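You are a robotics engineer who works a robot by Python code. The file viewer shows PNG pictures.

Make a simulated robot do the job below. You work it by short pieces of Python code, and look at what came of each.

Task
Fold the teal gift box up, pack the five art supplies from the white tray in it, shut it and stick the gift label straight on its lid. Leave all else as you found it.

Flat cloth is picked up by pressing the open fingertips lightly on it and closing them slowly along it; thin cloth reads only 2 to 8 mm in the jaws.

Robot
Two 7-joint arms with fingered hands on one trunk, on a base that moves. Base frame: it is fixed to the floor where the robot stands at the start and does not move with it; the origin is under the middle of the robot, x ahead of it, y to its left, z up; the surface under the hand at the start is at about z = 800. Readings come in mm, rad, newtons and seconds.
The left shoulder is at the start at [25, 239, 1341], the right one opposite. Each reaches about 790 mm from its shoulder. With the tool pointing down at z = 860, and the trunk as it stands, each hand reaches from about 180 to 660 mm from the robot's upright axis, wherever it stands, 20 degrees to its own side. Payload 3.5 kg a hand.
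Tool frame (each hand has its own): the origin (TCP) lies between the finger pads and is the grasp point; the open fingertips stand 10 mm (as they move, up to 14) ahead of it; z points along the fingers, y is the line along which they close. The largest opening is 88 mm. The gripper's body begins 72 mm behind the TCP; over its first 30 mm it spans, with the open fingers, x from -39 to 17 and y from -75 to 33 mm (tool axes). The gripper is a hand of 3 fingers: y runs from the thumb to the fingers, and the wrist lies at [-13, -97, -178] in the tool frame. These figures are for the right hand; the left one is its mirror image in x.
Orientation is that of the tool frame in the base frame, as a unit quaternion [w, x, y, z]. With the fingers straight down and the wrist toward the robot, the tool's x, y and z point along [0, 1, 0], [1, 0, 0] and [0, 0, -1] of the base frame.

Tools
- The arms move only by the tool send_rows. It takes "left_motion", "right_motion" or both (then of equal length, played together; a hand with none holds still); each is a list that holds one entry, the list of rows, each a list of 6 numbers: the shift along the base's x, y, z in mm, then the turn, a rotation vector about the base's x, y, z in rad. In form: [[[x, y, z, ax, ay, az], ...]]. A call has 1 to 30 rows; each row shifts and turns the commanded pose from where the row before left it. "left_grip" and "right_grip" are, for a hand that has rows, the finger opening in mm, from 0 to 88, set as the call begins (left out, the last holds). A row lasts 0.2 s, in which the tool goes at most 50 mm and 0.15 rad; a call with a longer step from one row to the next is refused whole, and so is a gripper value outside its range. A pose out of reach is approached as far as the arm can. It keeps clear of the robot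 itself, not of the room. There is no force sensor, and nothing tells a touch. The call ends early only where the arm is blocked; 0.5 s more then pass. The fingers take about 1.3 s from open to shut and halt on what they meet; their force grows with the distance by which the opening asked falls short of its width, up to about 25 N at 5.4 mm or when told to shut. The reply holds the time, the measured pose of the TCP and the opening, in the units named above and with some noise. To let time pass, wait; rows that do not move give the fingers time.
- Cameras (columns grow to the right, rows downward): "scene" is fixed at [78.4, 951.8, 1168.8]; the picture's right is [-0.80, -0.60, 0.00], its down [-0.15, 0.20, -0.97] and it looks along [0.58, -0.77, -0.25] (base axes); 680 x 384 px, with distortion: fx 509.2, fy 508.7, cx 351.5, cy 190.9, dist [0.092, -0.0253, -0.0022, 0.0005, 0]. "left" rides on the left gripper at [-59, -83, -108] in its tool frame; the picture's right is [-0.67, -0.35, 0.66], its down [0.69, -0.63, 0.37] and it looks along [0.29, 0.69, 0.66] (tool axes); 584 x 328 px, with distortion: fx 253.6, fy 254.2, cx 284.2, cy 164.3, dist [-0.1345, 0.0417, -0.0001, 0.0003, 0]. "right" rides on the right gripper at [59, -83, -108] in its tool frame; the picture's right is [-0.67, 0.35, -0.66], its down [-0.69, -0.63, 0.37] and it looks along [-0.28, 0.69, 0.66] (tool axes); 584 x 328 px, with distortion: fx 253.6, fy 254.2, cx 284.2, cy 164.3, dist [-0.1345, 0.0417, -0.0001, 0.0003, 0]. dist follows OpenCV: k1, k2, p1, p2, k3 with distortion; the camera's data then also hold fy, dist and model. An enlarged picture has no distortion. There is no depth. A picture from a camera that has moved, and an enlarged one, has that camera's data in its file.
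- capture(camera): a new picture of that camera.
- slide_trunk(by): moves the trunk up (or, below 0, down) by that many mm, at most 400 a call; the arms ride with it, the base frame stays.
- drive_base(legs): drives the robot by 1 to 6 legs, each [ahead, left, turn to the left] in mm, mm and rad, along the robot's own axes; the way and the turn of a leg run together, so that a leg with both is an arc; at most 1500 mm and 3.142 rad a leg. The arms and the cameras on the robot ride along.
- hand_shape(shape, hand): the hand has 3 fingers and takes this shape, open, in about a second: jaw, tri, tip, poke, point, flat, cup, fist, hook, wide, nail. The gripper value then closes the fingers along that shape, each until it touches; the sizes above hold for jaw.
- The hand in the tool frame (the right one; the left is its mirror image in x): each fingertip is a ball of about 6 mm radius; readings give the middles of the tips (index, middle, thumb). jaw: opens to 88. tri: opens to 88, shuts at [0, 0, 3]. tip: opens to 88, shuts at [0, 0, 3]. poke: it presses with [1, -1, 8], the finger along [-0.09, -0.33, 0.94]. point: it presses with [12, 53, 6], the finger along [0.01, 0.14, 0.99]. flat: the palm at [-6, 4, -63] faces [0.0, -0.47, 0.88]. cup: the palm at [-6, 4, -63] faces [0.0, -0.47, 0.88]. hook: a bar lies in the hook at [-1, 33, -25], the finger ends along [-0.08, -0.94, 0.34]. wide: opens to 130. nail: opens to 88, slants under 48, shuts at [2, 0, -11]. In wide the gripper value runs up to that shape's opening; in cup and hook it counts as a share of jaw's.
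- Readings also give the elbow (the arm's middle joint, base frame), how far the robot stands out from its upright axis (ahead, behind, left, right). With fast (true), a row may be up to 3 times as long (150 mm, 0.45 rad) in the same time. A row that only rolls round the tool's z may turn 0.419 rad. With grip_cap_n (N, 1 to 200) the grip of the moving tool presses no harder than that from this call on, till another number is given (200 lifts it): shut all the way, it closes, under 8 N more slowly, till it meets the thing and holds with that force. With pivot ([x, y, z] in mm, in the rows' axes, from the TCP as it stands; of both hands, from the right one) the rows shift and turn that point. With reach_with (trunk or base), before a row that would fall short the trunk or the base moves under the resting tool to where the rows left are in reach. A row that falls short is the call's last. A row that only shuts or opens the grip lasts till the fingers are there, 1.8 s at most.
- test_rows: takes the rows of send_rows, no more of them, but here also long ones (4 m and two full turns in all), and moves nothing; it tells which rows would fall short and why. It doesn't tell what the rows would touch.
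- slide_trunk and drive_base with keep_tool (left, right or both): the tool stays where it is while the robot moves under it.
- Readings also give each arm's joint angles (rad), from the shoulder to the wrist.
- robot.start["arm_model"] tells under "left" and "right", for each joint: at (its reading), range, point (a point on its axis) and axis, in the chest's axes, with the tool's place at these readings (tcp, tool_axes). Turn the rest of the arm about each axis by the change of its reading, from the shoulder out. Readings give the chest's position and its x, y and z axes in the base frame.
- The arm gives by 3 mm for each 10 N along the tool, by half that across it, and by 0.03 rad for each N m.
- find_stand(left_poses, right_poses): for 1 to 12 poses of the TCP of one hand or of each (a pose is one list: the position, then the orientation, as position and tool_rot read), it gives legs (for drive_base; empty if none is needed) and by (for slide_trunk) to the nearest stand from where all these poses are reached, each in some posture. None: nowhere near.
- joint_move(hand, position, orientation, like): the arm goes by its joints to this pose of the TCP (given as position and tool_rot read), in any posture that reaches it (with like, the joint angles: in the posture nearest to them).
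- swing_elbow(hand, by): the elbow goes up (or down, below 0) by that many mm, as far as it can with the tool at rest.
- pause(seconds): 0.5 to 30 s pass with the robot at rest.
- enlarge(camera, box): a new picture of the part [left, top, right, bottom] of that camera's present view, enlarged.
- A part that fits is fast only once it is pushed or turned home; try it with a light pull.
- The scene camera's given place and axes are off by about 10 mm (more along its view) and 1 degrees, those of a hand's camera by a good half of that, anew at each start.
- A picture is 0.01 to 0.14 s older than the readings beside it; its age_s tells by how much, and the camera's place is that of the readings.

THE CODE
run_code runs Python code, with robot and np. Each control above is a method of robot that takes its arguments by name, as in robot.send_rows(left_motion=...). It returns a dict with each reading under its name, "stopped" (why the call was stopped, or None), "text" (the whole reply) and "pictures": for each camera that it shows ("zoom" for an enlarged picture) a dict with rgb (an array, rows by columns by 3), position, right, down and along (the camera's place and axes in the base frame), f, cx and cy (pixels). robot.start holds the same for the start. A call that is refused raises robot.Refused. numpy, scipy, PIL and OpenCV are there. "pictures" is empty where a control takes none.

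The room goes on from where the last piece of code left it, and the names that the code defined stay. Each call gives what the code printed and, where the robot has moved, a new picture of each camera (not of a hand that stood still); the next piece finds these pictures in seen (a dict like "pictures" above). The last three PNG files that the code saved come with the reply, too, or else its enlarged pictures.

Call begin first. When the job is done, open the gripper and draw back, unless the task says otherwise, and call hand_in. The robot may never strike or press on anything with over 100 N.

Request:
begin()

```text
The code runs in /workdir/runs/start0.
t: 0.0
left_position: [526.9, 105.1, 1097.9]
left_tool_rot: [-0.001, 0.707, 0.707, -0.001]
left_gripper_width: 87.4
left_shape: jaw
left_fingertips: [[-3.9, 48.8, 2.0], [8.2, 50.7, 3.3], [0.5, -50.4, 1.2]]
left_joint angles: [0.716, 0.279, -0.412, 1.73, 0.913, -2.065, 1.328]
left_elbow: [244.5, 284.6, 1134.1]
right_position: [451.7, -342.7, 1085.6]
right_tool_rot: [-0.001, 0.707, 0.707, -0.001]
right_gripper_width: 87.6
right_shape: jaw
right_fingertips: [[5.4, 48.4, 2.2], [-8.8, 50.5, 2.6], [0.5, -50.5, 0.4]]
right_joint angles: [0.288, 0.449, 0.202, 2.021, 1.154, -2.077, 0.799]
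right_elbow: [128.8, -369.2, 1087.4]
trunk travel left (down, up): [-410.0, 45.0]
robot x, y, heading: [-0.4, -1.6, -0.0]
stands out: [591.0, 230.0, 350.0, 434.0]
chest position: [-25.4, -1.3, 1337.6]
chest axes: [[1.0, 0.0, -0.0083], [0.0, 1.0, 0.0007], [0.0083, -0.0007, 1.0]]
at 0 s; pictures: scene, right, left
```

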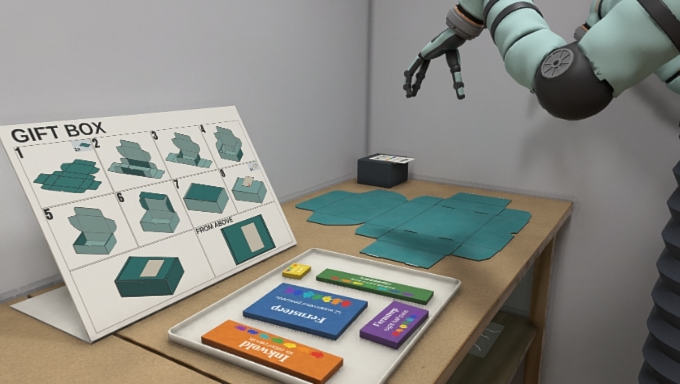

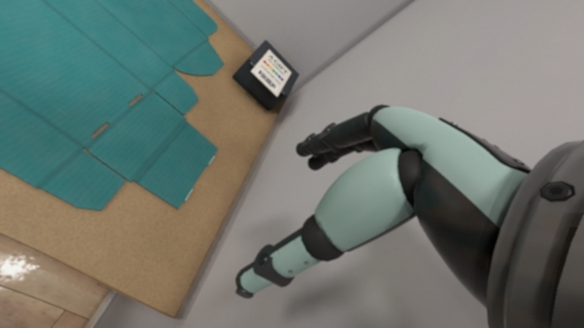

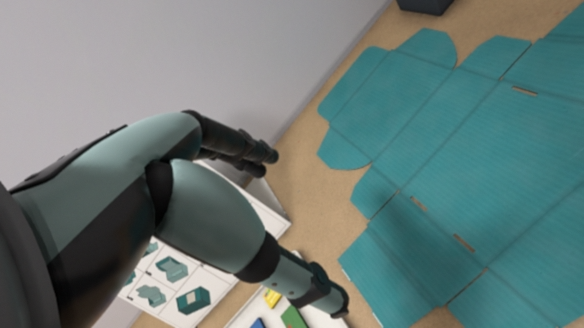

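```python
print(robot.start.keys())
print(robot.start['pictures']['scene'].keys())
for k,v in robot.start['pictures'].items():
    print(k,{a:b for a,b in v.items() if a!='rgb'})
print(robot.start['arm_model'])
from PIL import Image
a=robot.enlarge(camera='scene',box=[0,100,170,210])
b=robot.enlarge(camera='scene',box=[130,100,300,210])
c=robot.enlarge(camera='scene',box=[20,170,190,280])
print(a['text'])
```

```text
dict_keys(['stopped', 'text', 't', 'left_position', 'left_tool_rot', 'left_gripper_width', 'left_shape', 'left_fingertips', 'left_joint angles', 'left_elbow', 'right_position', 'right_tool_rot', 'right_gripper_width', 'right_shape', 'right_fingertips', 'right_joint angles', 'right_elbow', 'trunk travel left (down, up)', 'robot x, y, heading', 'stands out', 'chest position', 'chest axes', 'pictures', 'arm_model'])
dict_keys(['position', 'right', 'down', 'along', 'f', 'cx', 'cy', 'fy', 'dist', 'model', 'age_s', 'rgb'])
scene {'position': array([  78.4,  951.8, 1168.8]), 'right': array([-0.7968, -0.6043,  0.    ]), 'down': array([-0.1525,  0.2011, -0.9676]), 'along': array([ 0.5847, -0.771 , -0.2523]), 'f': 509.2, 'cx': 351.5, 'cy': 190.9, 'fy': 508.7, 'dist': array([ 0.092 , -0.0253, -0.0022,  0.0005,  0.    ]), 'model': 'radial', 'age_s': 0.02}
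right {'position': array([ 369. , -285.1, 1192.3]), 'right': array([ 0.3499, -0.6696,  0.655 ]), 'down': array([-0.6289, -0.6862, -0.3655]), 'along': array([ 0.6943, -0.2841, -0.6613]), 'f': 253.6, 'cx': 284.2, 'cy': 164.3, 'fy': 254.2, 'dist': array([-1.345e-01,  4.170e-02, -1.000e-04,  3.000e-04,  0.000e+00]), 'model': 'radial', 'age_s': 0.042}
left {'position': array([ 443.8,   47.8, 1206.9]), 'right': array([-0.3486, -0.6699, -0.6556]), 'down': array([-0.6303,  0.6852, -0.3649]), 'along': array([ 0.6937,  0.286 , -0.6611]), 'f': 253.6, 'cx': 284.2, 'cy': 164.3, 'fy': 254.2, 'dist': array([-1.345e-01,  4.170e-02, -1.000e-04,  3.000e-04,  0.000e+00]), 'model': 'radial', 'age_s': 0.046}
{'left': {'at': [0.71576, 0.28013, -0.4119, 1.72945, 0.91246, -2.06385, 1.3282], 'range': [[-1.15192, 2.96706], [-0.40143, 2.56563], [-2.56563, 2.56563], [0.03491, 2.51327], [-2.86234, 2.86234], [-2.86234, 2.86234], [-3.00197, 3.00197]], 'point': [[37.3, 173.9, 1.1], [50.4, 239.9, 5.7], [109.8, 258.3, -59.8], [268.2, 284.9, -199.3], [342.5, 234.5, -165.5], [453.8, 120.4, -54.2], [487.3, 120.4, -97.9]], 'axis': [[0.0006, -0.9555, -0.2948], [0.7533, -0.1935, 0.6286], [-0.6576, -0.2034, 0.7254], [-0.3131, -0.8021, -0.5086], [-0.5727, 0.5867, -0.5726], [-0.9713, -0.2082, -0.1154], [-0.6093, 0.0005, 0.793]], 'slides': [False, False, False, False, False, False, False], 'tcp': [552.3, 107.7, -231.1], 'tool_axes': [[-0.0001, 1.0, -0.0007], [1.0, 0.0001, 0.0093], [0.0093, -0.0007, -1.0]]}, 'right': {'at': [0.28746, 0.44838, 0.20193, 2.02092, 1.15366, -2.07764, 0.79936], 'range': [[-1.15192, 2.96706], [-0.40143, 2.56563], [-2.56563, 2.56563], [0.03491, 2.51327], [-2.86234, 2.86234], [-2.86234, 2.86234], [-3.00197, 3.00197]], 'point': [[37.3, -172.1, 1.3], [43.0, -239.2, 2.1], [68.5, -277.4, -75.7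], [154.8, -369.2, -247.1], [239.2, -372.7, -201.7], [378.2, -354.3, -67.0], [411.7, -354.3, -110.6]], 'axis': [[-0.0006, -0.9551, 0.2962], [-0.9584, -0.084, -0.2727], [0.2821, -0.4221, -0.8615], [-0.2341, -0.9011, 0.3649], [0.7149, 0.0947, 0.6928], [0.7971, -0.6036, -0.018], [0.6092, -0.0005, -0.793]], 'slides': [False, False, False, False, False, False, False], 'tcp': [476.7, -341.8, -243.9], 'tool_axes': [[-0.0001, 1.0, -0.0007], [1.0, 0.0001, 0.0093], [0.0093, -0.0007, -1.0]]}}
3.54 times; it has an f, cx and cy of its own
at 0 s; pictures: 002_zoom.png, 003_zoom.png, 004_zoom.png
```

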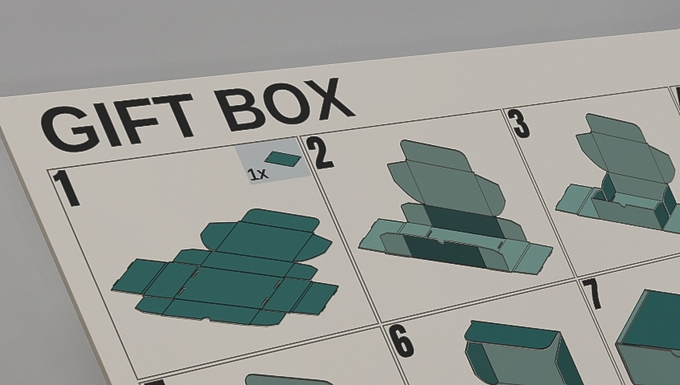

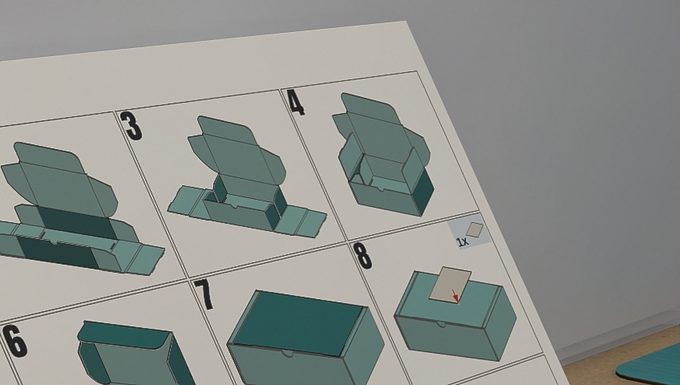

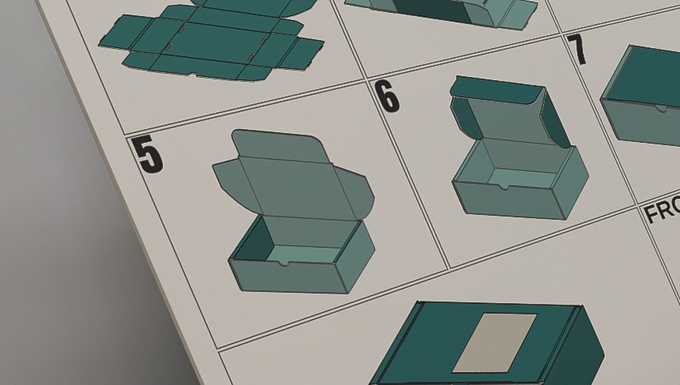

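```python
a=robot.enlarge(camera='scene',box=[95,125,205,190])
b=robot.enlarge(camera='scene',box=[160,115,270,180])
c=robot.enlarge(camera='scene',box=[100,205,300,310])
```

```text
at 0 s; pictures: 005_zoom.png, 006_zoom.png, 007_zoom.png
```

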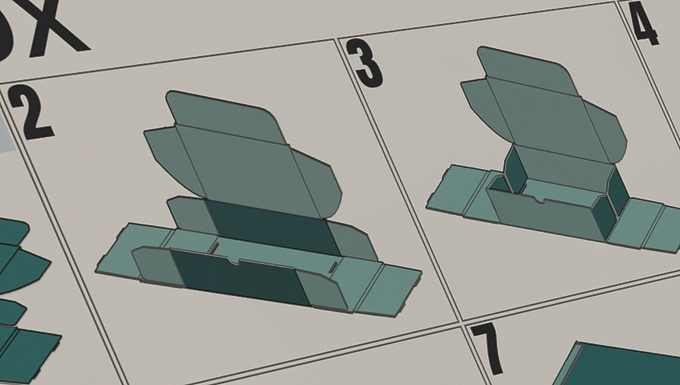

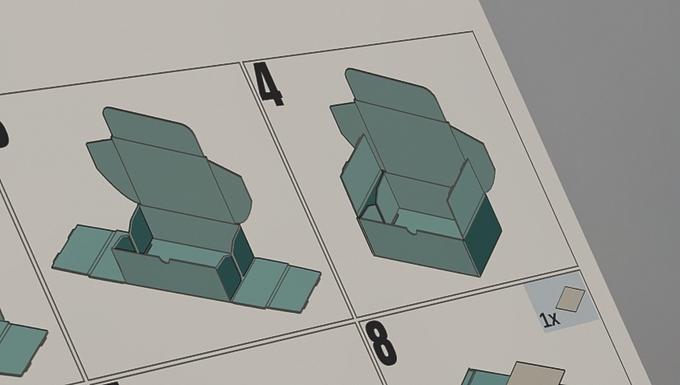

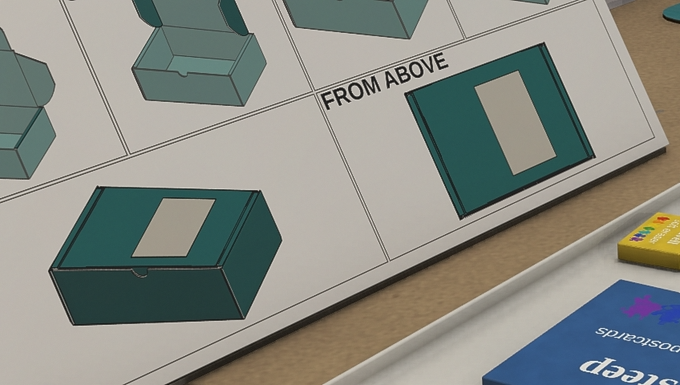

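```python
a=robot.enlarge(camera='scene',box=[285,160,545,290])
b=robot.enlarge(camera='scene',box=[160,235,470,384])
c=robot.enlarge(camera='scene',box=[335,135,445,200])
```

```text
at 0 s; pictures: 008_zoom.png, 009_zoom.png, 010_zoom.png
```

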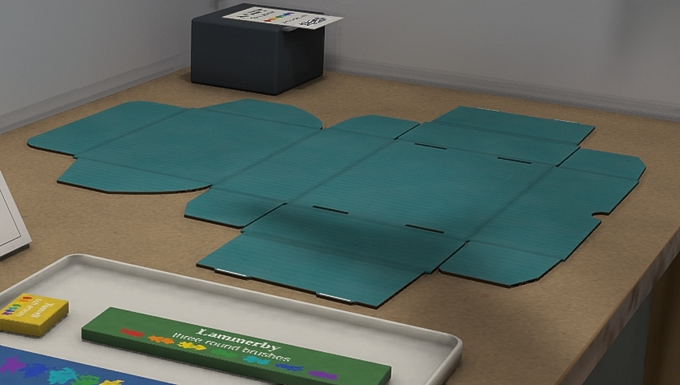

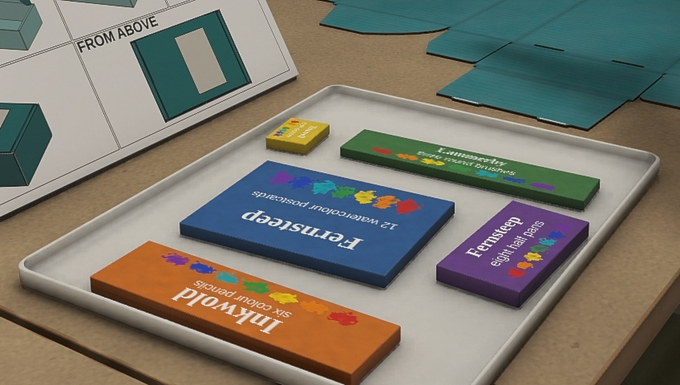

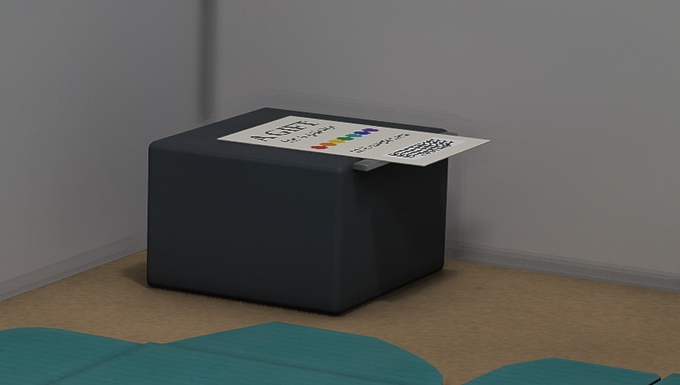

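```python
import cv2, numpy as np
from PIL import Image, ImageDraw
from scipy.spatial.transform import Rotation as Rot
np.set_printoptions(precision=3,suppress=True,linewidth=160)
def camR(c): return np.array([c['right'],c['down'],c['along']])
def proj(c,P):
    P=np.atleast_2d(np.array(P,float))
    q=(P-c['position'])@camR(c).T
    z=np.where(q[:,2]>1e-3,q[:,2],np.nan)
    x=q[:,0]/z;y=q[:,1]/z
    d=c.get('dist')
    if d is not None:
        k1,k2,p1,p2,k3=d
        r2=x*x+y*y
        r2=np.where(r2>3.5,np.nan,r2)
        f=1+k1*r2+k2*r2**2+k3*r2**3
        x,y=x*f+2*p1*x*y+p2*(r2+2*x*x), y*f+p1*(r2+2*y*y)+2*p2*x*y
    return np.stack([c['f']*x+c['cx'],c.get('fy',c['f'])*y+c['cy']],1)
def ray(c,uv):
    uv=np.atleast_2d(np.array(uv,float))
    K=np.array([[c['f'],0,c['cx']],[0,c.get('fy',c['f']),c['cy']],[0,0,1]])
    d=c.get('dist')
    if d is None: d=np.zeros(5)
    n=cv2.undistortPointsIter(uv.reshape(-1,1,2),K,np.array(d,float),None,None,(3,50,1e-9)).reshape(-1,2)
    v=np.c_[n,np.ones(len(n))]@camR(c)
    return v/np.linalg.norm(v,axis=1)[:,None]
def back(c,uv,z=800):
    v=ray(c,uv); t=(z-c['position'][2])/v[:,2]
    return c['position']+v*t[:,None]
def tri(obs):
    A=np.zeros((3,3));b=np.zeros(3)
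    for c,uv in obs:
        v=ray(c,uv)[0];M=np.eye(3)-np.outer(v,v);A+=M;b+=M@c['position']
    p=np.linalg.solve(A,b)
    res=[np.linalg.norm(np.cross(p-c['position'],ray(c,uv)[0])) for c,uv in obs]
    return p,np.array(res)
def topdown(c,xr,yr,z=800,s=1.0,grid=50,name=None):
    # image: up=+x, left=+y
    xs=np.arange(xr[1],xr[0],-1/s);ys=np.arange(yr[1],yr[0],-1/s)
    X,Y=np.meshgrid(xs,ys,indexing='ij')
    uv=proj(c,np.c_[X.ravel(),Y.ravel(),np.full(X.size,z)])
    uv=np.nan_to_num(uv,nan=-10).astype(np.float32)
    im=cv2.remap(np.ascontiguousarray(c['rgb']),uv[:,0].reshape(X.shape),uv[:,1].reshape(X.shape),cv2.INTER_CUBIC)
    I=Image.fromarray(im);D=ImageDraw.Draw(I,'RGBA')
    if grid:
        for x in range(int(np.ceil(xr[0]/grid)*grid),int(xr[1])+1,grid):
            r=(xr[1]-x)*s;D.line([(0,r),(I.width,r)],fill=(255,255,0,60));D.text((2,r),str(x),fill=(255,255,0,255))
        for y in range(int(np.ceil(yr[0]/grid)*grid),int(yr[1])+1,grid):
            r=(yr[1]-y)*s;D.line([(r,0),(r,I.height)],fill=(255,255,0,60));D.text((r+2,2),str(y),fill=(255,255,0,255))
    if name: I.save(name)
    return I
S0=robot.start['pictures']
for k in ['scene','left','right']:
    topdown(S0[k],(200,900),(-500,700 if k=='scene' else 400),s=1.0,name=f'td_{k}.png')
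```

```text
at 0 s; pictures: td_scene.png, td_left.png, td_right.png
```

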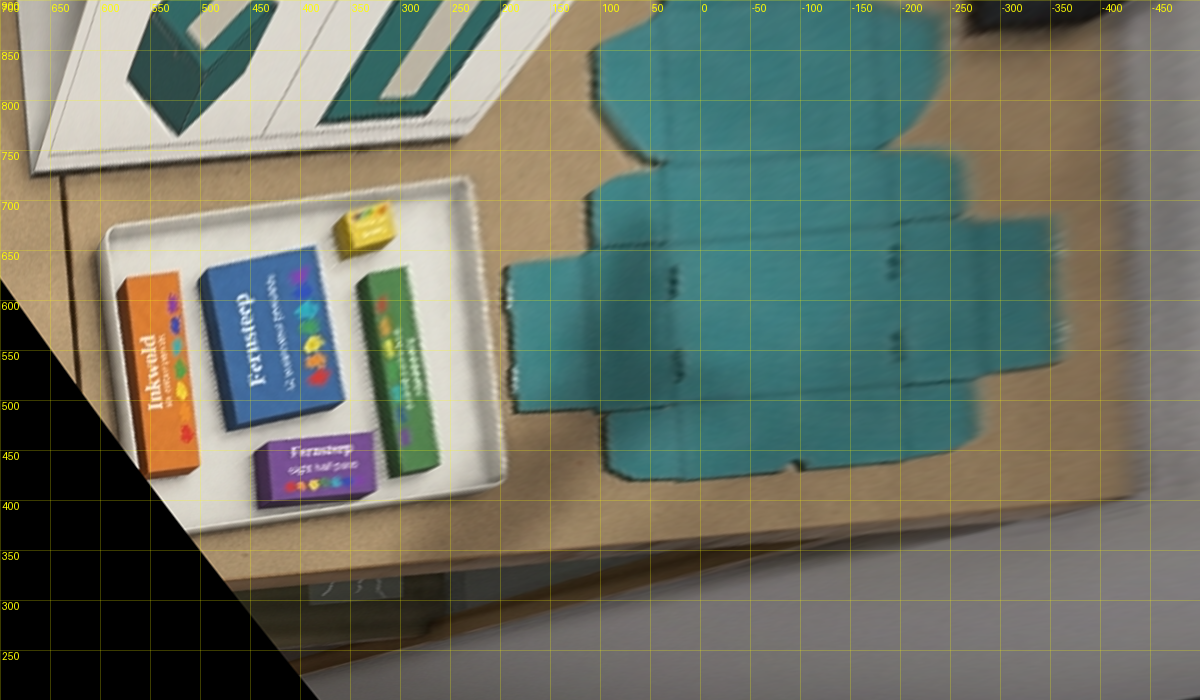

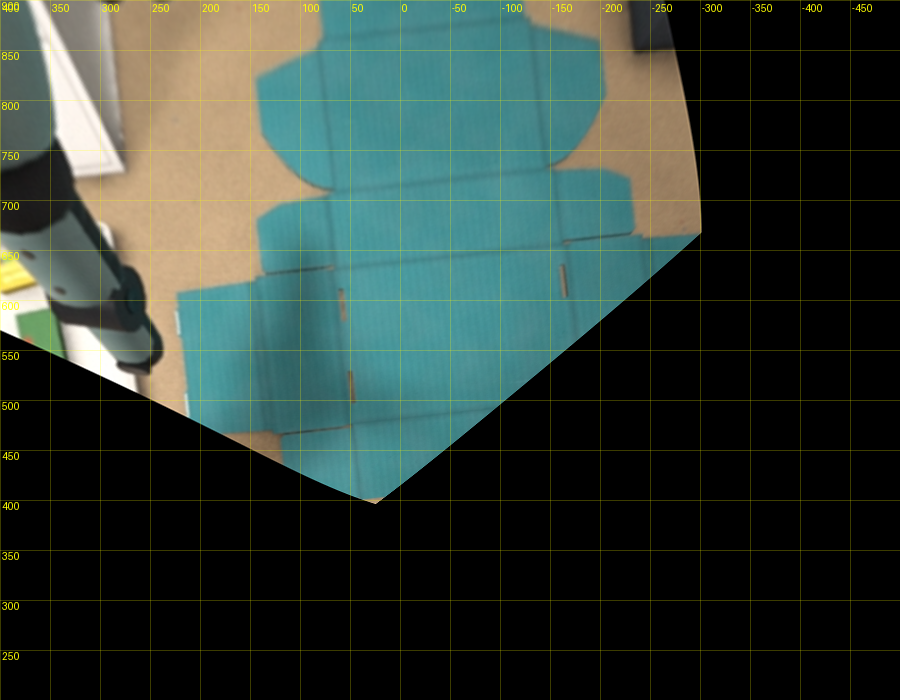

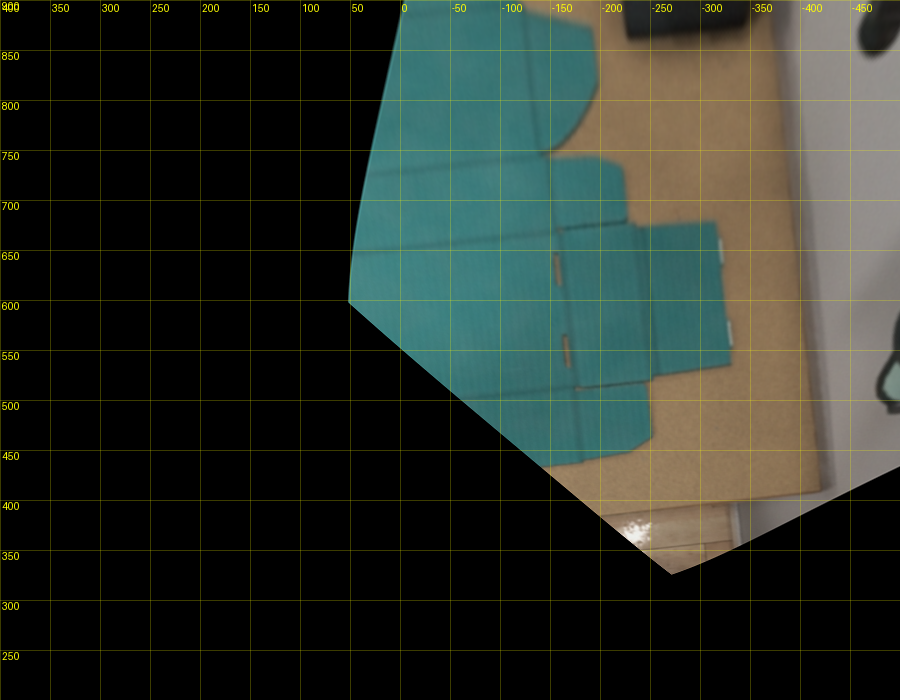

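```python
import time
t0=time.time()
z=robot.enlarge(camera='right',box=[0,0,292,164])
print(time.time()-t0)
c=z['pictures']['zoom'];print({a:b for a,b in c.items() if a!='rgb'},c['rgb'].shape)
print(z.keys())
z=robot.enlarge(camera='right',box=[215,25,315,125])
c=z['pictures']['zoom'];print({a:b for a,b in c.items() if a!='rgb'},c['rgb'].shape)
z=robot.enlarge(camera='scene',box=[390,0,510,110])
```

```text
0.8187634944915771
{'position': array([ 369. , -285.1, 1192.3]), 'right': array([ 0.35 , -0.67 ,  0.655]), 'down': array([-0.629, -0.686, -0.365]), 'along': array([ 0.694, -0.284, -0.661]), 'f': 452.4, 'cx': 569.2, 'cy': 326.2, 'age_s': 0.042} (327, 584, 3)
dict_keys(['stopped', 'text', '1.78 times; it has an f, cx and cy of its own', 'pictures'])
{'position': array([ 369. , -285.1, 1192.3]), 'right': array([ 0.35 , -0.67 ,  0.655]), 'down': array([-0.629, -0.686, -0.365]), 'along': array([ 0.694, -0.284, -0.661]), 'f': 777.4, 'cx': 354.3, 'cy': 447.8, 'age_s': 0.042} (327, 584, 3)
at 0 s; pictures: 011_zoom.png, 012_zoom.png, 013_zoom.png
```

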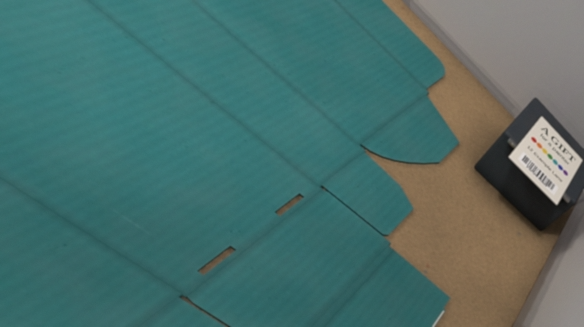

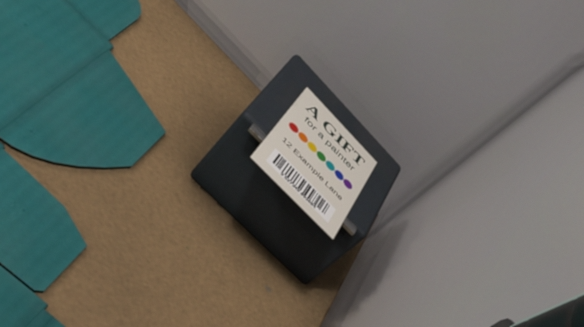

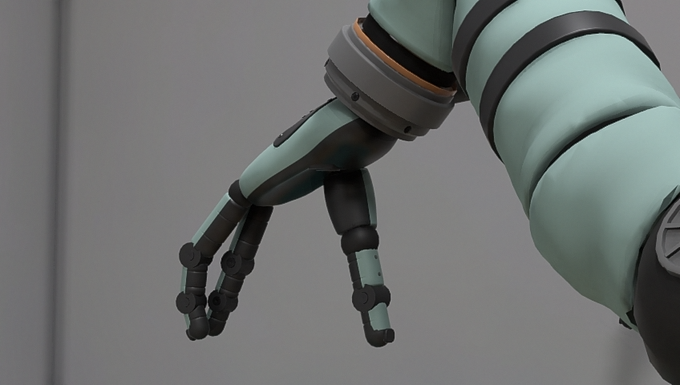

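```python
ST=dict(robot.start)
def q2R(q): return Rot.from_quat([q[1],q[2],q[3],q[0]]).as_matrix()
def R2q(R):
    q=Rot.from_matrix(R).as_quat(); return [float(q[3]),float(q[0]),float(q[1]),float(q[2])]
def rv(v): return Rot.from_rotvec(np.array(v,float)).as_matrix()
def Rz(d): return rv([0,0,np.radians(d)])
def Ry(d): return rv([0,np.radians(d),0])
def Rx(d): return rv([np.radians(d),0,0])
R0=np.array([[0,1,0],[1,0,0],[0,0,-1.]]).T
def meas(h): return np.array(ST[h+'_position'],float),q2R(ST[h+'_tool_rot'])
CMD={h:meas(h) for h in('left','right')}
def upd(r):
    for k,v in r.items():
        if k not in('pictures',): ST[k]=v
    if r.get('stopped'): print('STOPPED:',r['stopped'])
    return r
def sync(hs=('left','right')):
    if isinstance(hs,str): hs=[hs]
    for h in hs: CMD[h]=meas(h)
def mkrows(start,wps,ns):
    rows=[];p,R=start
    for (p2,R2),n in zip(wps,ns):
        p2=np.array(p2,float)
        w=Rot.from_matrix(R2@R.T).as_rotvec()
        for i in range(n): rows.append([float(a) for a in np.r_[(p2-p)/n,w/n]])
        p,R=p2,R2
    return rows
def plan(left=None,right=None,step=30,astep=0.12):
    W={}
    for h,w in(('left',left),('right',right)):
        if w is None: continue
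        if isinstance(w,tuple): w=[w]
        out=[];p,R=CMD[h]
        for a,b in w:
            p=p if a is None else np.array(a,float); R=R if b is None else b
            out.append((p,R))
        W[h]=out
    L=max(len(w) for w in W.values())
    for h in W:
        while len(W[h])<L: W[h].append(W[h][-1])
    ns=[]
    for i in range(L):
        n=1
        for h in W:
            p,R=CMD[h] if i==0 else W[h][i-1]
            n=max(n,int(np.ceil(np.linalg.norm(W[h][i][0]-p)/step-1e-6)),int(np.ceil(Rot.from_matrix(W[h][i][1]@R.T).magnitude()/astep-1e-6)))
        ns.append(n)
    return {h:mkrows(CMD[h],W[h],ns) for h in W}
def err(h):
    p,R=meas(h);return p-CMD[h][0],np.degrees(Rot.from_matrix(R@CMD[h][1].T).as_rotvec())
def go(left=None,right=None,step=30,astep=0.12,lg=None,rg=None,quiet=False,**kw):
    rows=plan(left,right,step,astep)
    N=len(next(iter(rows.values())))
    for i in range(0,N,30):
        a=dict(kw)
        for h in rows: a[h+'_motion']=[rows[h][i:i+30]]
        if lg is not None and 'left' in rows: a['left_grip']=lg
        if rg is not None and 'right' in rows: a['right_grip']=rg
        r=upd(robot.send_rows(**a))
        for h in rows:
            p,R=CMD[h]
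            for w in rows[h][i:i+30]: p=p+np.array(w[:3]);R=rv(w[3:])@R
            CMD[h]=(p,R)
        if r.get('stopped'):
            print(r['text']);sync(list(rows));return r
    if not quiet:
        for h in rows:
            e=err(h);print(h,'at',meas(h)[0],'err',e[0].round(1),e[1].round(1),'w',ST[h+'_gripper_width'],'elbow',ST[h+'_elbow'])
    return r
def test(left=None,right=None,step=45,astep=0.14):
    rows=plan(left,right,1e9,1e9)
    r=robot.test_rows(**{h+'_motion':[rows[h]] for h in rows});print(r['text']);return r
r=test(left=([430,60,1080],R0),right=([430,-200,1080],R0))
r=go(left=([430,90,1080],R0),right=([400,-220,1080],R0))
print(r['text'])
```

```text
every row is in reach
left fingertips at the last pose, as now bent (base frame): [[478.0, 57.0, 1080.0], [479.0, 71.0, 1079.0], [379.0, 62.0, 1081.0]]
right fingertips at the last pose, as now bent (base frame): [[478.0, -195.0, 1080.0], [479.0, -209.0, 1079.0], [379.0, -200.0, 1080.0]]
left at [ 428.1   91.4 1081.4] err [-1.9  1.4  1.4] [-0.1 -0.1  0. ] w 87.4 elbow [179.8, 272.6, 1082.2]
right at [ 399.4 -219.9 1081.3] err [-0.6  0.1  1.3] [0.  0.2 0. ] w 87.7 elbow [111.9, -305.2, 1059.5]
t: 2.1
left_position: [428.1, 91.4, 1081.4]
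left_tool_rot: [0.001, 0.707, 0.707, 0.0]
left_gripper_width: 87.4
left_shape: jaw
left_fingertips: [[-3.9, 48.8, 2.0], [8.2, 50.7, 3.3], [0.5, -50.4, 1.2]]
left_joint angles: [0.478, 0.206, -0.48, 2.082, 0.904, -2.335, 1.515]
left_elbow: [179.8, 272.6, 1082.2]
right_position: [399.4, -219.9, 1081.3]
right_tool_rot: [-0.001, 0.707, 0.707, -0.001]
right_gripper_width: 87.7
right_shape: jaw
right_fingertips: [[5.4, 48.4, 2.2], [-8.8, 50.5, 2.6], [0.5, -50.5, 0.4]]
right_joint angles: [0.229, 0.241, -0.082, 2.292, 1.011, -2.323, 1.131]
right_elbow: [111.9, -305.2, 1059.5]
left joints allow a turn about the tool's z of: [5.585, -0.524]
right joints allow a turn about the tool's z of: [0.873, -5.411]
trunk travel left (down, up): [-410.0, 45.0]
robot x, y, heading: [-0.4, -1.6, -0.0]
stands out: [493.0, 230.0, 342.0, 364.0]
chest position: [-27.1, 0.3, 1336.4]
chest axes: [[1.0, 0.0, -0.0074], [0.0, 1.0, 0.0001], [0.0074, -0.0001, 1.0]]
at 2 s; pictures: scene, right, left
```

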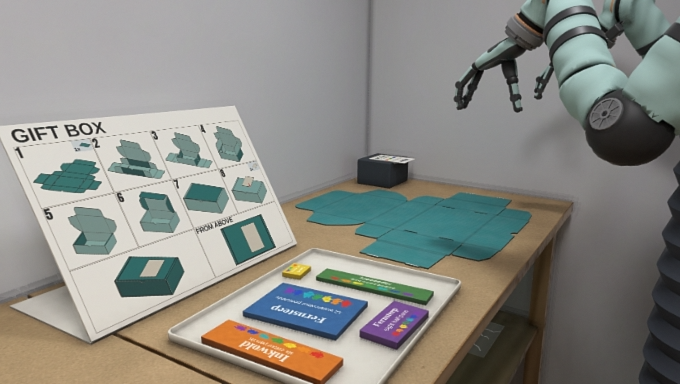

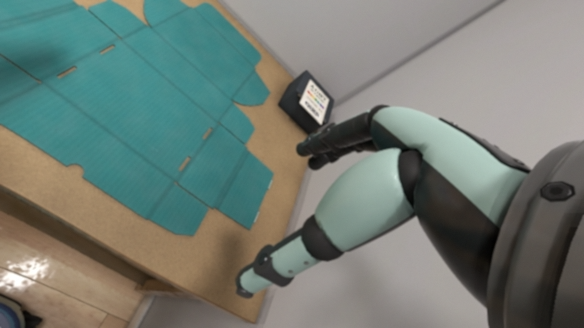

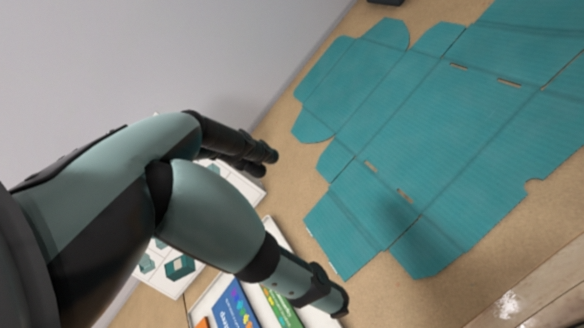

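```python
import os,glob
def zoom(cam,box):
    return robot.enlarge(camera=cam,box=[int(b) for b in box])['pictures']['zoom']
def cap(cam): 
    r=robot.capture(camera=cam); return r['pictures'][cam]
def tiles(cam,pts,w=195,base=None):
    c=base or cap(cam);H,W=c['rgb'].shape[:2];h=w*H/W
    uv=proj(c,pts);uv=uv[~np.isnan(uv[:,0])];uv=uv[(uv[:,0]>0)&(uv[:,0]<W)&(uv[:,1]>0)&(uv[:,1]<H)]
    out=[]
    if len(uv)==0: return [c]
    x0,y0=uv.min(0);x1,y1=uv.max(0)
    nx=max(1,int(np.ceil((x1-x0)/(w*0.9))));ny=max(1,int(np.ceil((y1-y0)/(h*0.9))))
    for i in range(nx):
        for j in range(ny):
            cx=x0+(i+.5)*(x1-x0)/nx;cy=y0+(j+.5)*(y1-y0)/ny
            cx=np.clip(cx,w/2,W-w/2);cy=np.clip(cy,h/2,H-h/2)
            if not np.any((abs(uv[:,0]-cx)<w/2)&(abs(uv[:,1]-cy)<h/2)): continue
            out.append(zoom(cam,[cx-w/2,cy-h/2,cx+w/2,cy+h/2]))
    return [c]+out
def gridpts(xr,yr,z=800,n=25):
    X,Y=np.meshgrid(np.linspace(*xr,n),np.linspace(*yr,n));return np.c_[X.ravel(),Y.ravel(),np.full(X.size,z)]
def mosaic(cs,P,shape):
    out=np.zeros(shape+(3,),np.uint8);best=np.full(shape,-1.0)
    for c in cs:
        uv=np.nan_to_num(proj(c,P),nan=-10).astype(np.float32);H,W=c['rgb'].shape[:2]
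        u=uv[:,0].reshape(shape);v=uv[:,1].reshape(shape)
        m=np.minimum(np.minimum(u,W-1-u),np.minimum(v,H-1-v))
        im=cv2.remap(np.ascontiguousarray(c['rgb']),u,v,cv2.INTER_CUBIC)
        sc=np.where((m>1)&(im.max(2)>3),c['f']+m*0.1,-1)
        k=sc>best;out[k]=im[k];best[k]=sc[k]
    return out
def td(cs,xr,yr,z=800,s=1.5,grid=50,name=None,T=None):
    if isinstance(cs,dict): cs=[cs]
    xs=np.arange(xr[1],xr[0],-1/s);ys=np.arange(yr[1],yr[0],-1/s)
    X,Y=np.meshgrid(xs,ys,indexing='ij')
    P=np.c_[X.ravel(),Y.ravel(),np.full(X.size,z)]
    if T is not None: P=T(P)
    I=Image.fromarray(mosaic(cs,P,X.shape));D=ImageDraw.Draw(I,'RGBA')
    if grid:
        for x in range(int(np.ceil(xr[0]/grid)*grid),int(xr[1])+1,grid):
            r=(xr[1]-x)*s;D.line([(0,r),(I.width,r)],fill=(255,255,0,50));D.text((2,r),str(x),fill=(255,255,0,255))
        for y in range(int(np.ceil(yr[0]/grid)*grid),int(yr[1])+1,grid):
            r=(yr[1]-y)*s;D.line([(r,0),(r,I.height)],fill=(255,255,0,50));D.text((r+2,2),str(y),fill=(255,255,0,255))
    if name: I.save(name)
    return I
VIEWS=[]
def view(cam,xr=(380,980),yr=(-380,280)):
    cs=tiles(cam,gridpts(xr,yr));VIEWS.append((cam,cs,meas(cam) if cam!='scene' else None));return cs
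t0=time.time()
for cam in('left','right'):
    cs=view(cam);print(len(cs),time.time()-t0)
    td(cs,(380,980),(-380,280),name=f'td_{cam}.png')
```

```text
9 5.986904621124268
9 35.09450173377991
at 2 s; pictures: td_left.png, td_right.png
```

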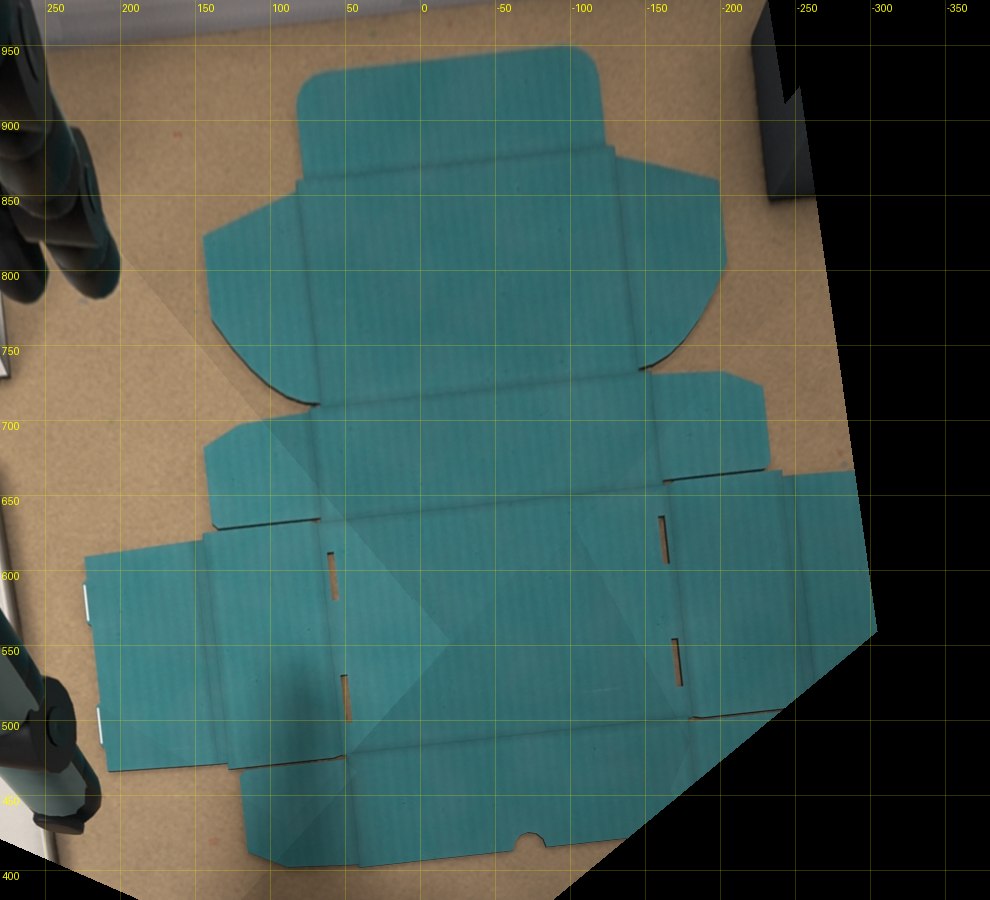

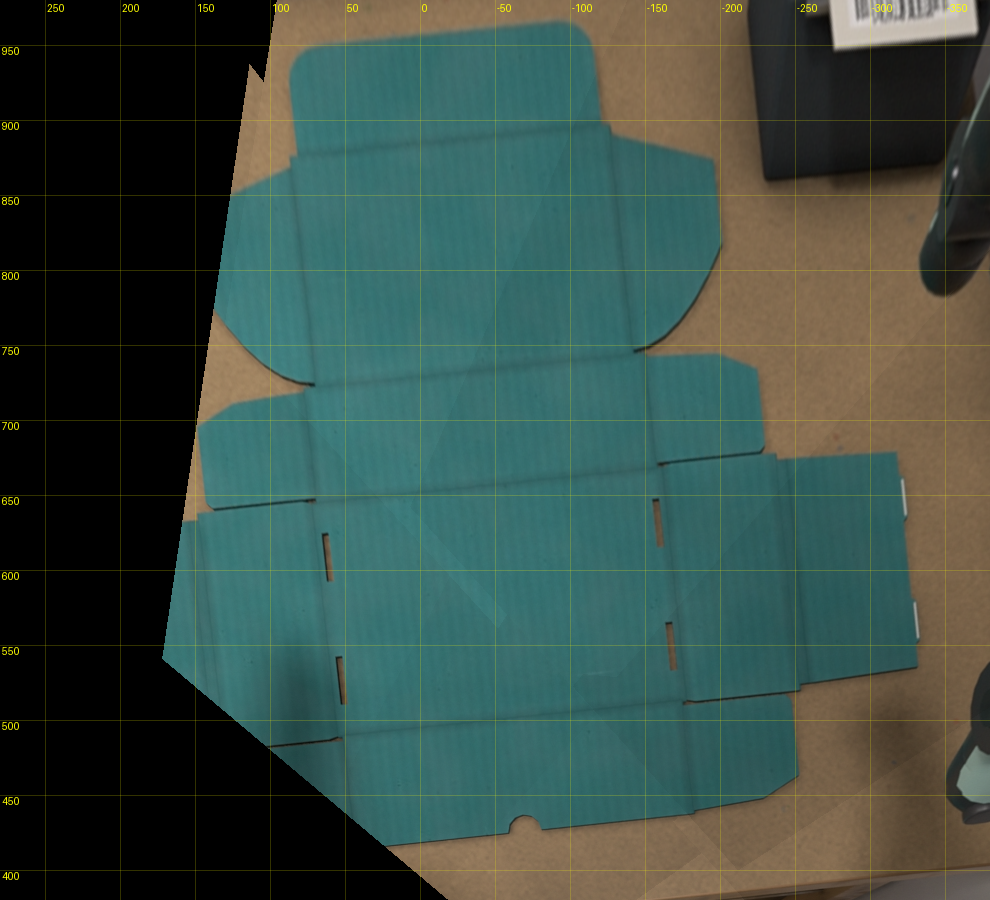

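```python
r=test(left=([520,170,1000],Rz(-60)@R0),right=([500,-210,980],Rz(35)@R0))
r=go(left=([520,170,1000],Rz(-60)@R0),right=([500,-210,980],Rz(35)@R0))
t0=time.time()
for cam in('left','right'):
    cs=view(cam);print(len(cs),time.time()-t0)
    td(cs,(380,980),(-380,280),name=f'td_{cam}.png',s=1)
```

```text
every row is in reach
left fingertips at the last pose, as now bent (base frame): [[539.0, 127.0, 1000.0], [552.0, 133.0, 999.0], [494.0, 215.0, 1000.0]]
right fingertips at the last pose, as now bent (base frame): [[536.0, -178.0, 980.0], [545.0, -189.0, 979.0], [458.0, -239.0, 981.0]]
left at [ 518.9  170.1 1001.1] err [-1.1  0.1  1.1] [-0.3 -0.1  0.1] w 87.4 elbow [215.4, 367.0, 1142.8]
right at [ 498.5 -210.6  980.3] err [-1.5 -0.6  0.3] [ 0.3  0.1 -0.3] w 87.7 elbow [154.2, -346.4, 1087.3]
13 7.58283805847168
13 19.7211594581604
at 5 s; pictures: scene, right, left, td_left.png, td_right.png
```

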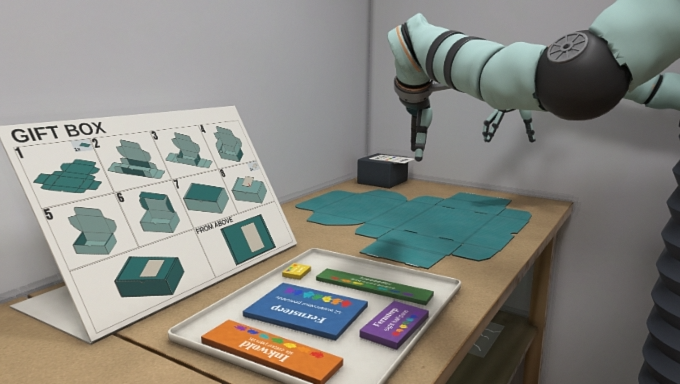

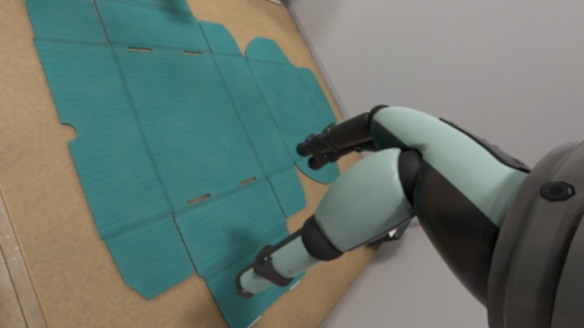

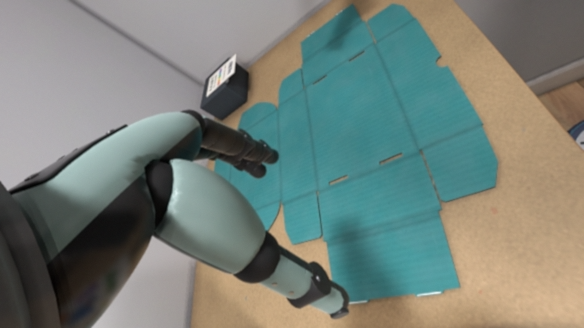

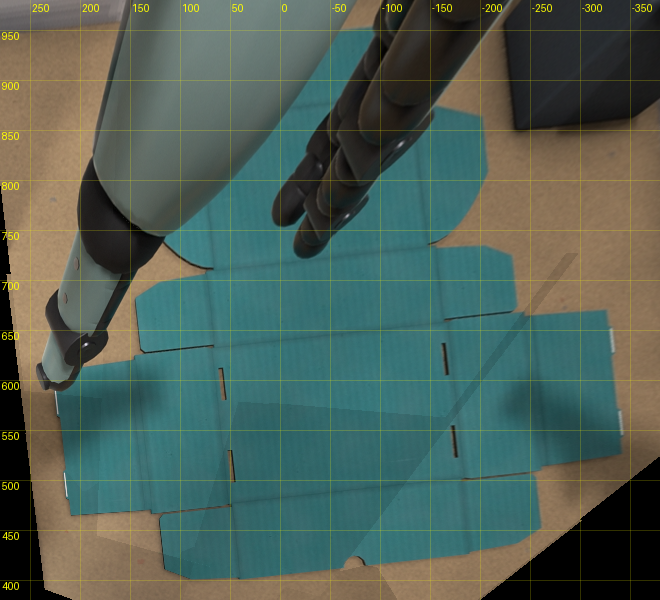

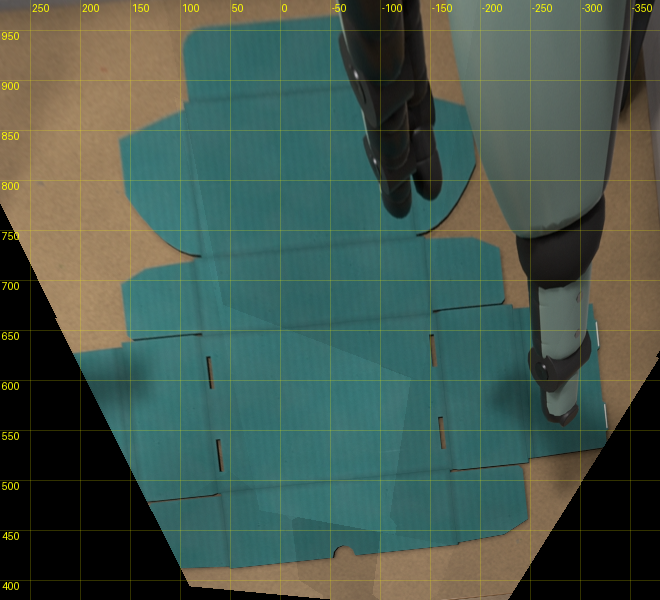

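```python
L=([450,330,1030],Rz(15)@Ry(15)@R0);R_=([600,-90,960],Rz(75)@R0)
r=test(left=L,right=R_)
r=go(left=L,right=R_)
cs=view('left',(380,980),(-380,620));td(cs,(350,980),(-100,650),name='td_left.png',s=1.3)
cs=view('right');td(cs,(380,980),(-380,280),name='td_right.png',s=1)
```

```text
right hand would fall short: row 1 (row 1: the arm is stretched; short by 4.0 mm and 0.017 rad; the last pose is in reach with the trunk moved by -150.0 mm; with reach_with the robot looks for a place from which the rows are in reach)
left fingertips at the last pose, as now bent (base frame): [[496.0, 339.0, 1017.0], [493.0, 353.0, 1016.0], [402.0, 319.0, 1043.0]]
right fingertips at the last pose, as now bent (base frame): [[606.0, -41.0, 960.0], [620.0, -44.0, 959.0], [586.0, -138.0, 961.0]]
left at [ 450.2  331.2 1030.9] err [0.2 1.2 0.9] [ 0.1 -0.2 -0.2] w 87.4 elbow [145.2, 452.4, 1160.7]
right at [598.1 -90.2 961.2] err [-1.9 -0.2  1.2] [ 0.   0.2 -1. ] w 87.7 elbow [314.8, -208.9, 1246.3]
at 9 s; pictures: scene, right, left, td_left.png, td_right.png
```

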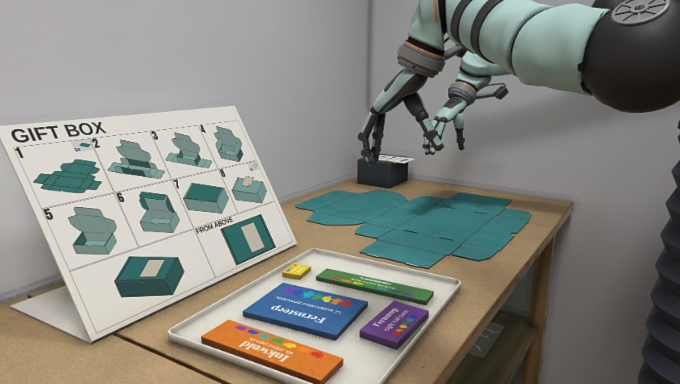

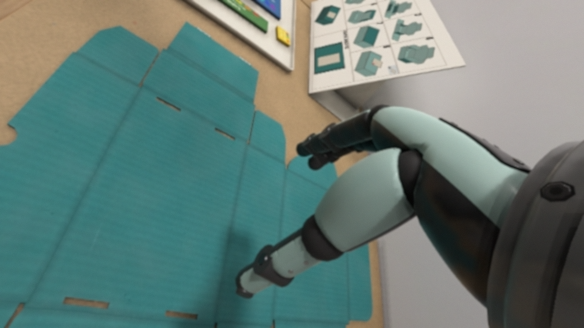

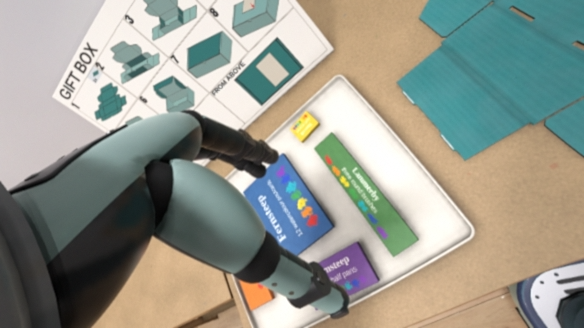

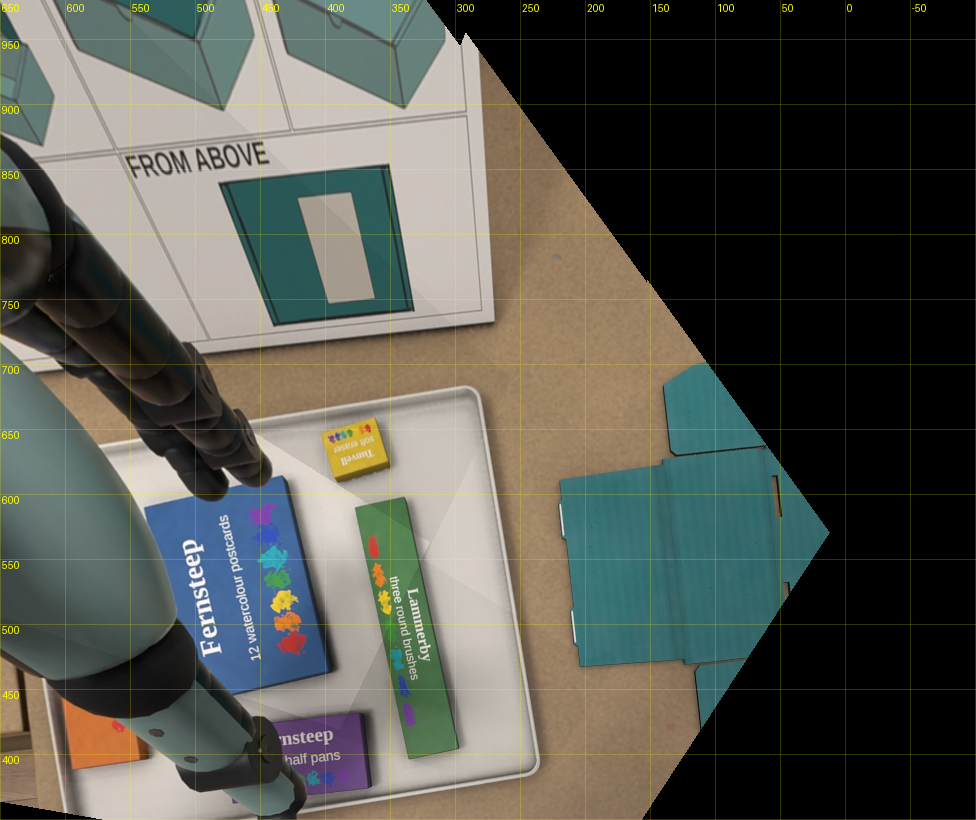

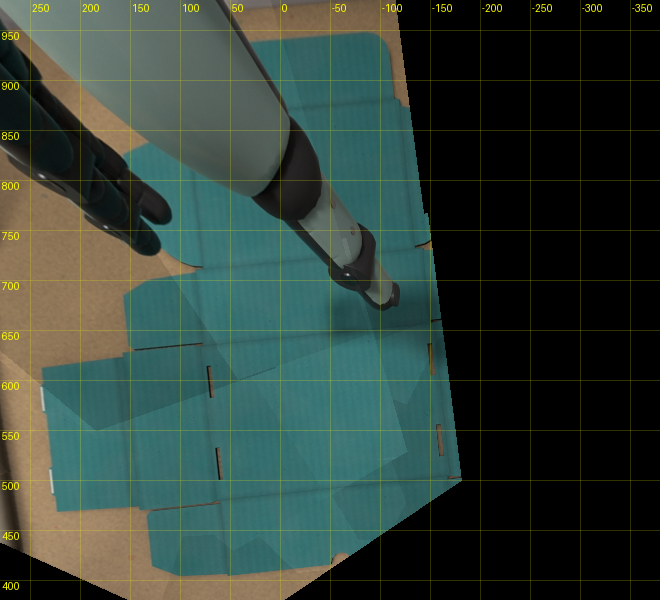

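```python
za=zoom('left',[190,15,345,125])
zb=zoom('left',[130,0,290,100])
zc=zoom('left',[45,0,245,140])
```

```text
at 9 s; pictures: 093_zoom.png, 094_zoom.png, 095_zoom.png
```

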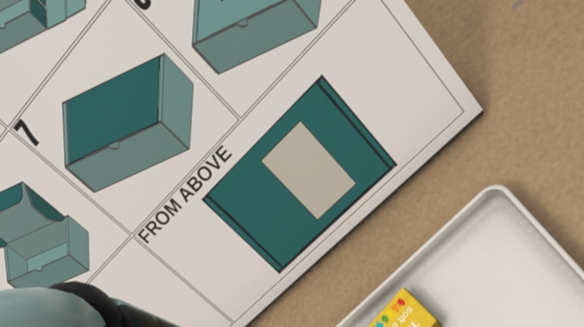

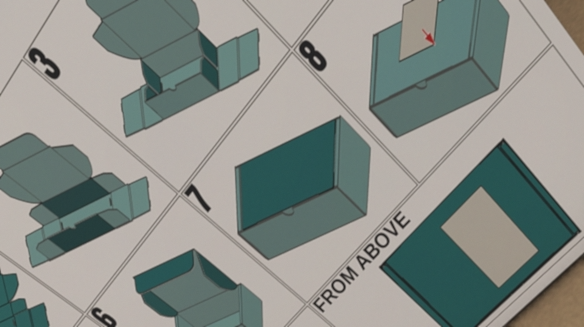

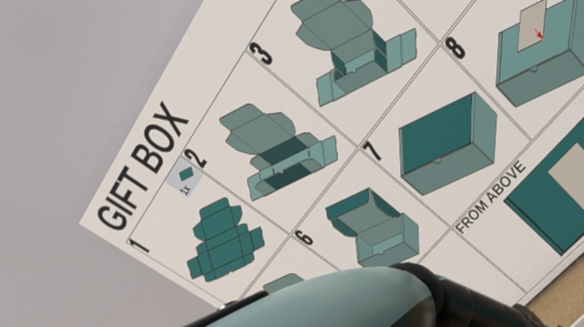

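```python
H=cv2.getPerspectiveTransform(np.float32([[202,199],[322,76],[397,165],[279,272]]),np.float32([[0,0],[234,0],[234,160],[0,160]]))
print(cv2.perspectiveTransform(np.float32([[[262,160],[302,121],[355,184],[318,219]]]),H))
scs=tiles('scene',gridpts((380,980),(-380,620)),w=150);VIEWS.append(('scene',scs,None));print(len(scs))
XR=(330,980);YR=(-400,330);s=2
def rawtd(cs,z=800):
    return np.array(td(cs[1:],XR,YR,z=z,s=s,grid=0))
TD=[rawtd(v[1]) for v in VIEWS]
def hp(im):
    g=im.astype(np.float32).mean(2);g=np.log(g+10)
    return cv2.GaussianBlur(g,(0,0),1.2)-cv2.GaussianBlur(g,(0,0),7)
def wood(im):
    f=cv2.GaussianBlur(im.astype(np.float32),(0,0),2)
    return ((f[...,0]>f[...,2]*1.2)&(f[...,0]>80)).astype(np.uint8)
HP=[hp(t) for t in TD];WM=[cv2.erode(wood(t),np.ones((61,61),np.uint8)) for t in TD]
M=[]
for i in range(6):
  for j in range(i+1,6):
    n=0
    for r in range(80,HP[i].shape[0]-80,40):
      for c in range(80,HP[i].shape[1]-80,40):
        if not WM[i][r,c] or not WM[j][r-30:r+30,c-30:c+30].any(): continue
        t=HP[i][r-24:r+25,c-24:c+25];w=HP[j][r-74:r+75,c-74:c+75]
        m=cv2.matchTemplate(w,t,cv2.TM_CCOEFF_NORMED);a,b=np.unravel_index(m.argmax(),m.shape)
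        if m[a,b]<0.6 or a in(0,100) or b in(0,100): continue
        m2=m.copy();m2[max(0,a-6):a+7,max(0,b-6):b+7]=0
        if m2.max()>m[a,b]-0.15: continue
        da=0.5*(m[a-1,b]-m[a+1,b])/(m[a-1,b]-2*m[a,b]+m[a+1,b]);db=0.5*(m[a,b-1]-m[a,b+1])/(m[a,b-1]-2*m[a,b]+m[a,b+1])
        M.append((i,j,np.array([XR[1]-r/s,YR[1]-c/s,800]),np.array([XR[1]-(r+a+da-50)/s,YR[1]-(c+b+db-50)/s,800])));n+=1
    if n: 
        d=np.array([m[3]-m[2] for m in M[-n:]]);print(i,j,n,np.median(d,0),d.std(0))
```

```text
[[[101.144  21.414]
  [176.901  22.628]
  [173.457 138.674]
  [100.318 139.725]]]
13
0 1 21 [12.195  1.968  0.   ] [1.512 0.241 0.   ]
0 2 37 [0.912 1.471 0.   ] [1.395 1.553 0.   ]
0 3 51 [17.68  13.842  0.   ] [2.702 1.327 0.   ]
0 4 46 [ 3.086 -2.875  0.   ] [0.501 0.243 0.   ]
0 5 44 [ 4.431 11.673  0.   ] [0.48  0.748 0.   ]
1 2 56 [-8.905 -3.961  0.   ] [1.202 1.178 0.   ]
1 3 19 [-1.895  5.115  0.   ] [0.583 0.331 0.   ]
2 3 39 [17.52  13.466  0.   ] [5.654 2.266 0.   ]
2 4 20 [ 2.317 -5.13   0.   ] [0.133 0.109 0.   ]
2 5 15 [4.19 9.58 0.  ] [0.245 0.325 0.   ]
3 4 25 [-12.703 -17.068   0.   ] [1.581 1.251 0.   ]
3 5 13 [-10.662  -2.36    0.   ] [0.886 0.657 0.   ]
4 5 41 [ 1.571 14.614  0.   ] [0.331 0.475 0.   ]
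at 9 s; pictures: 106_zoom.png, 107_zoom.png, 108_zoom.png
```

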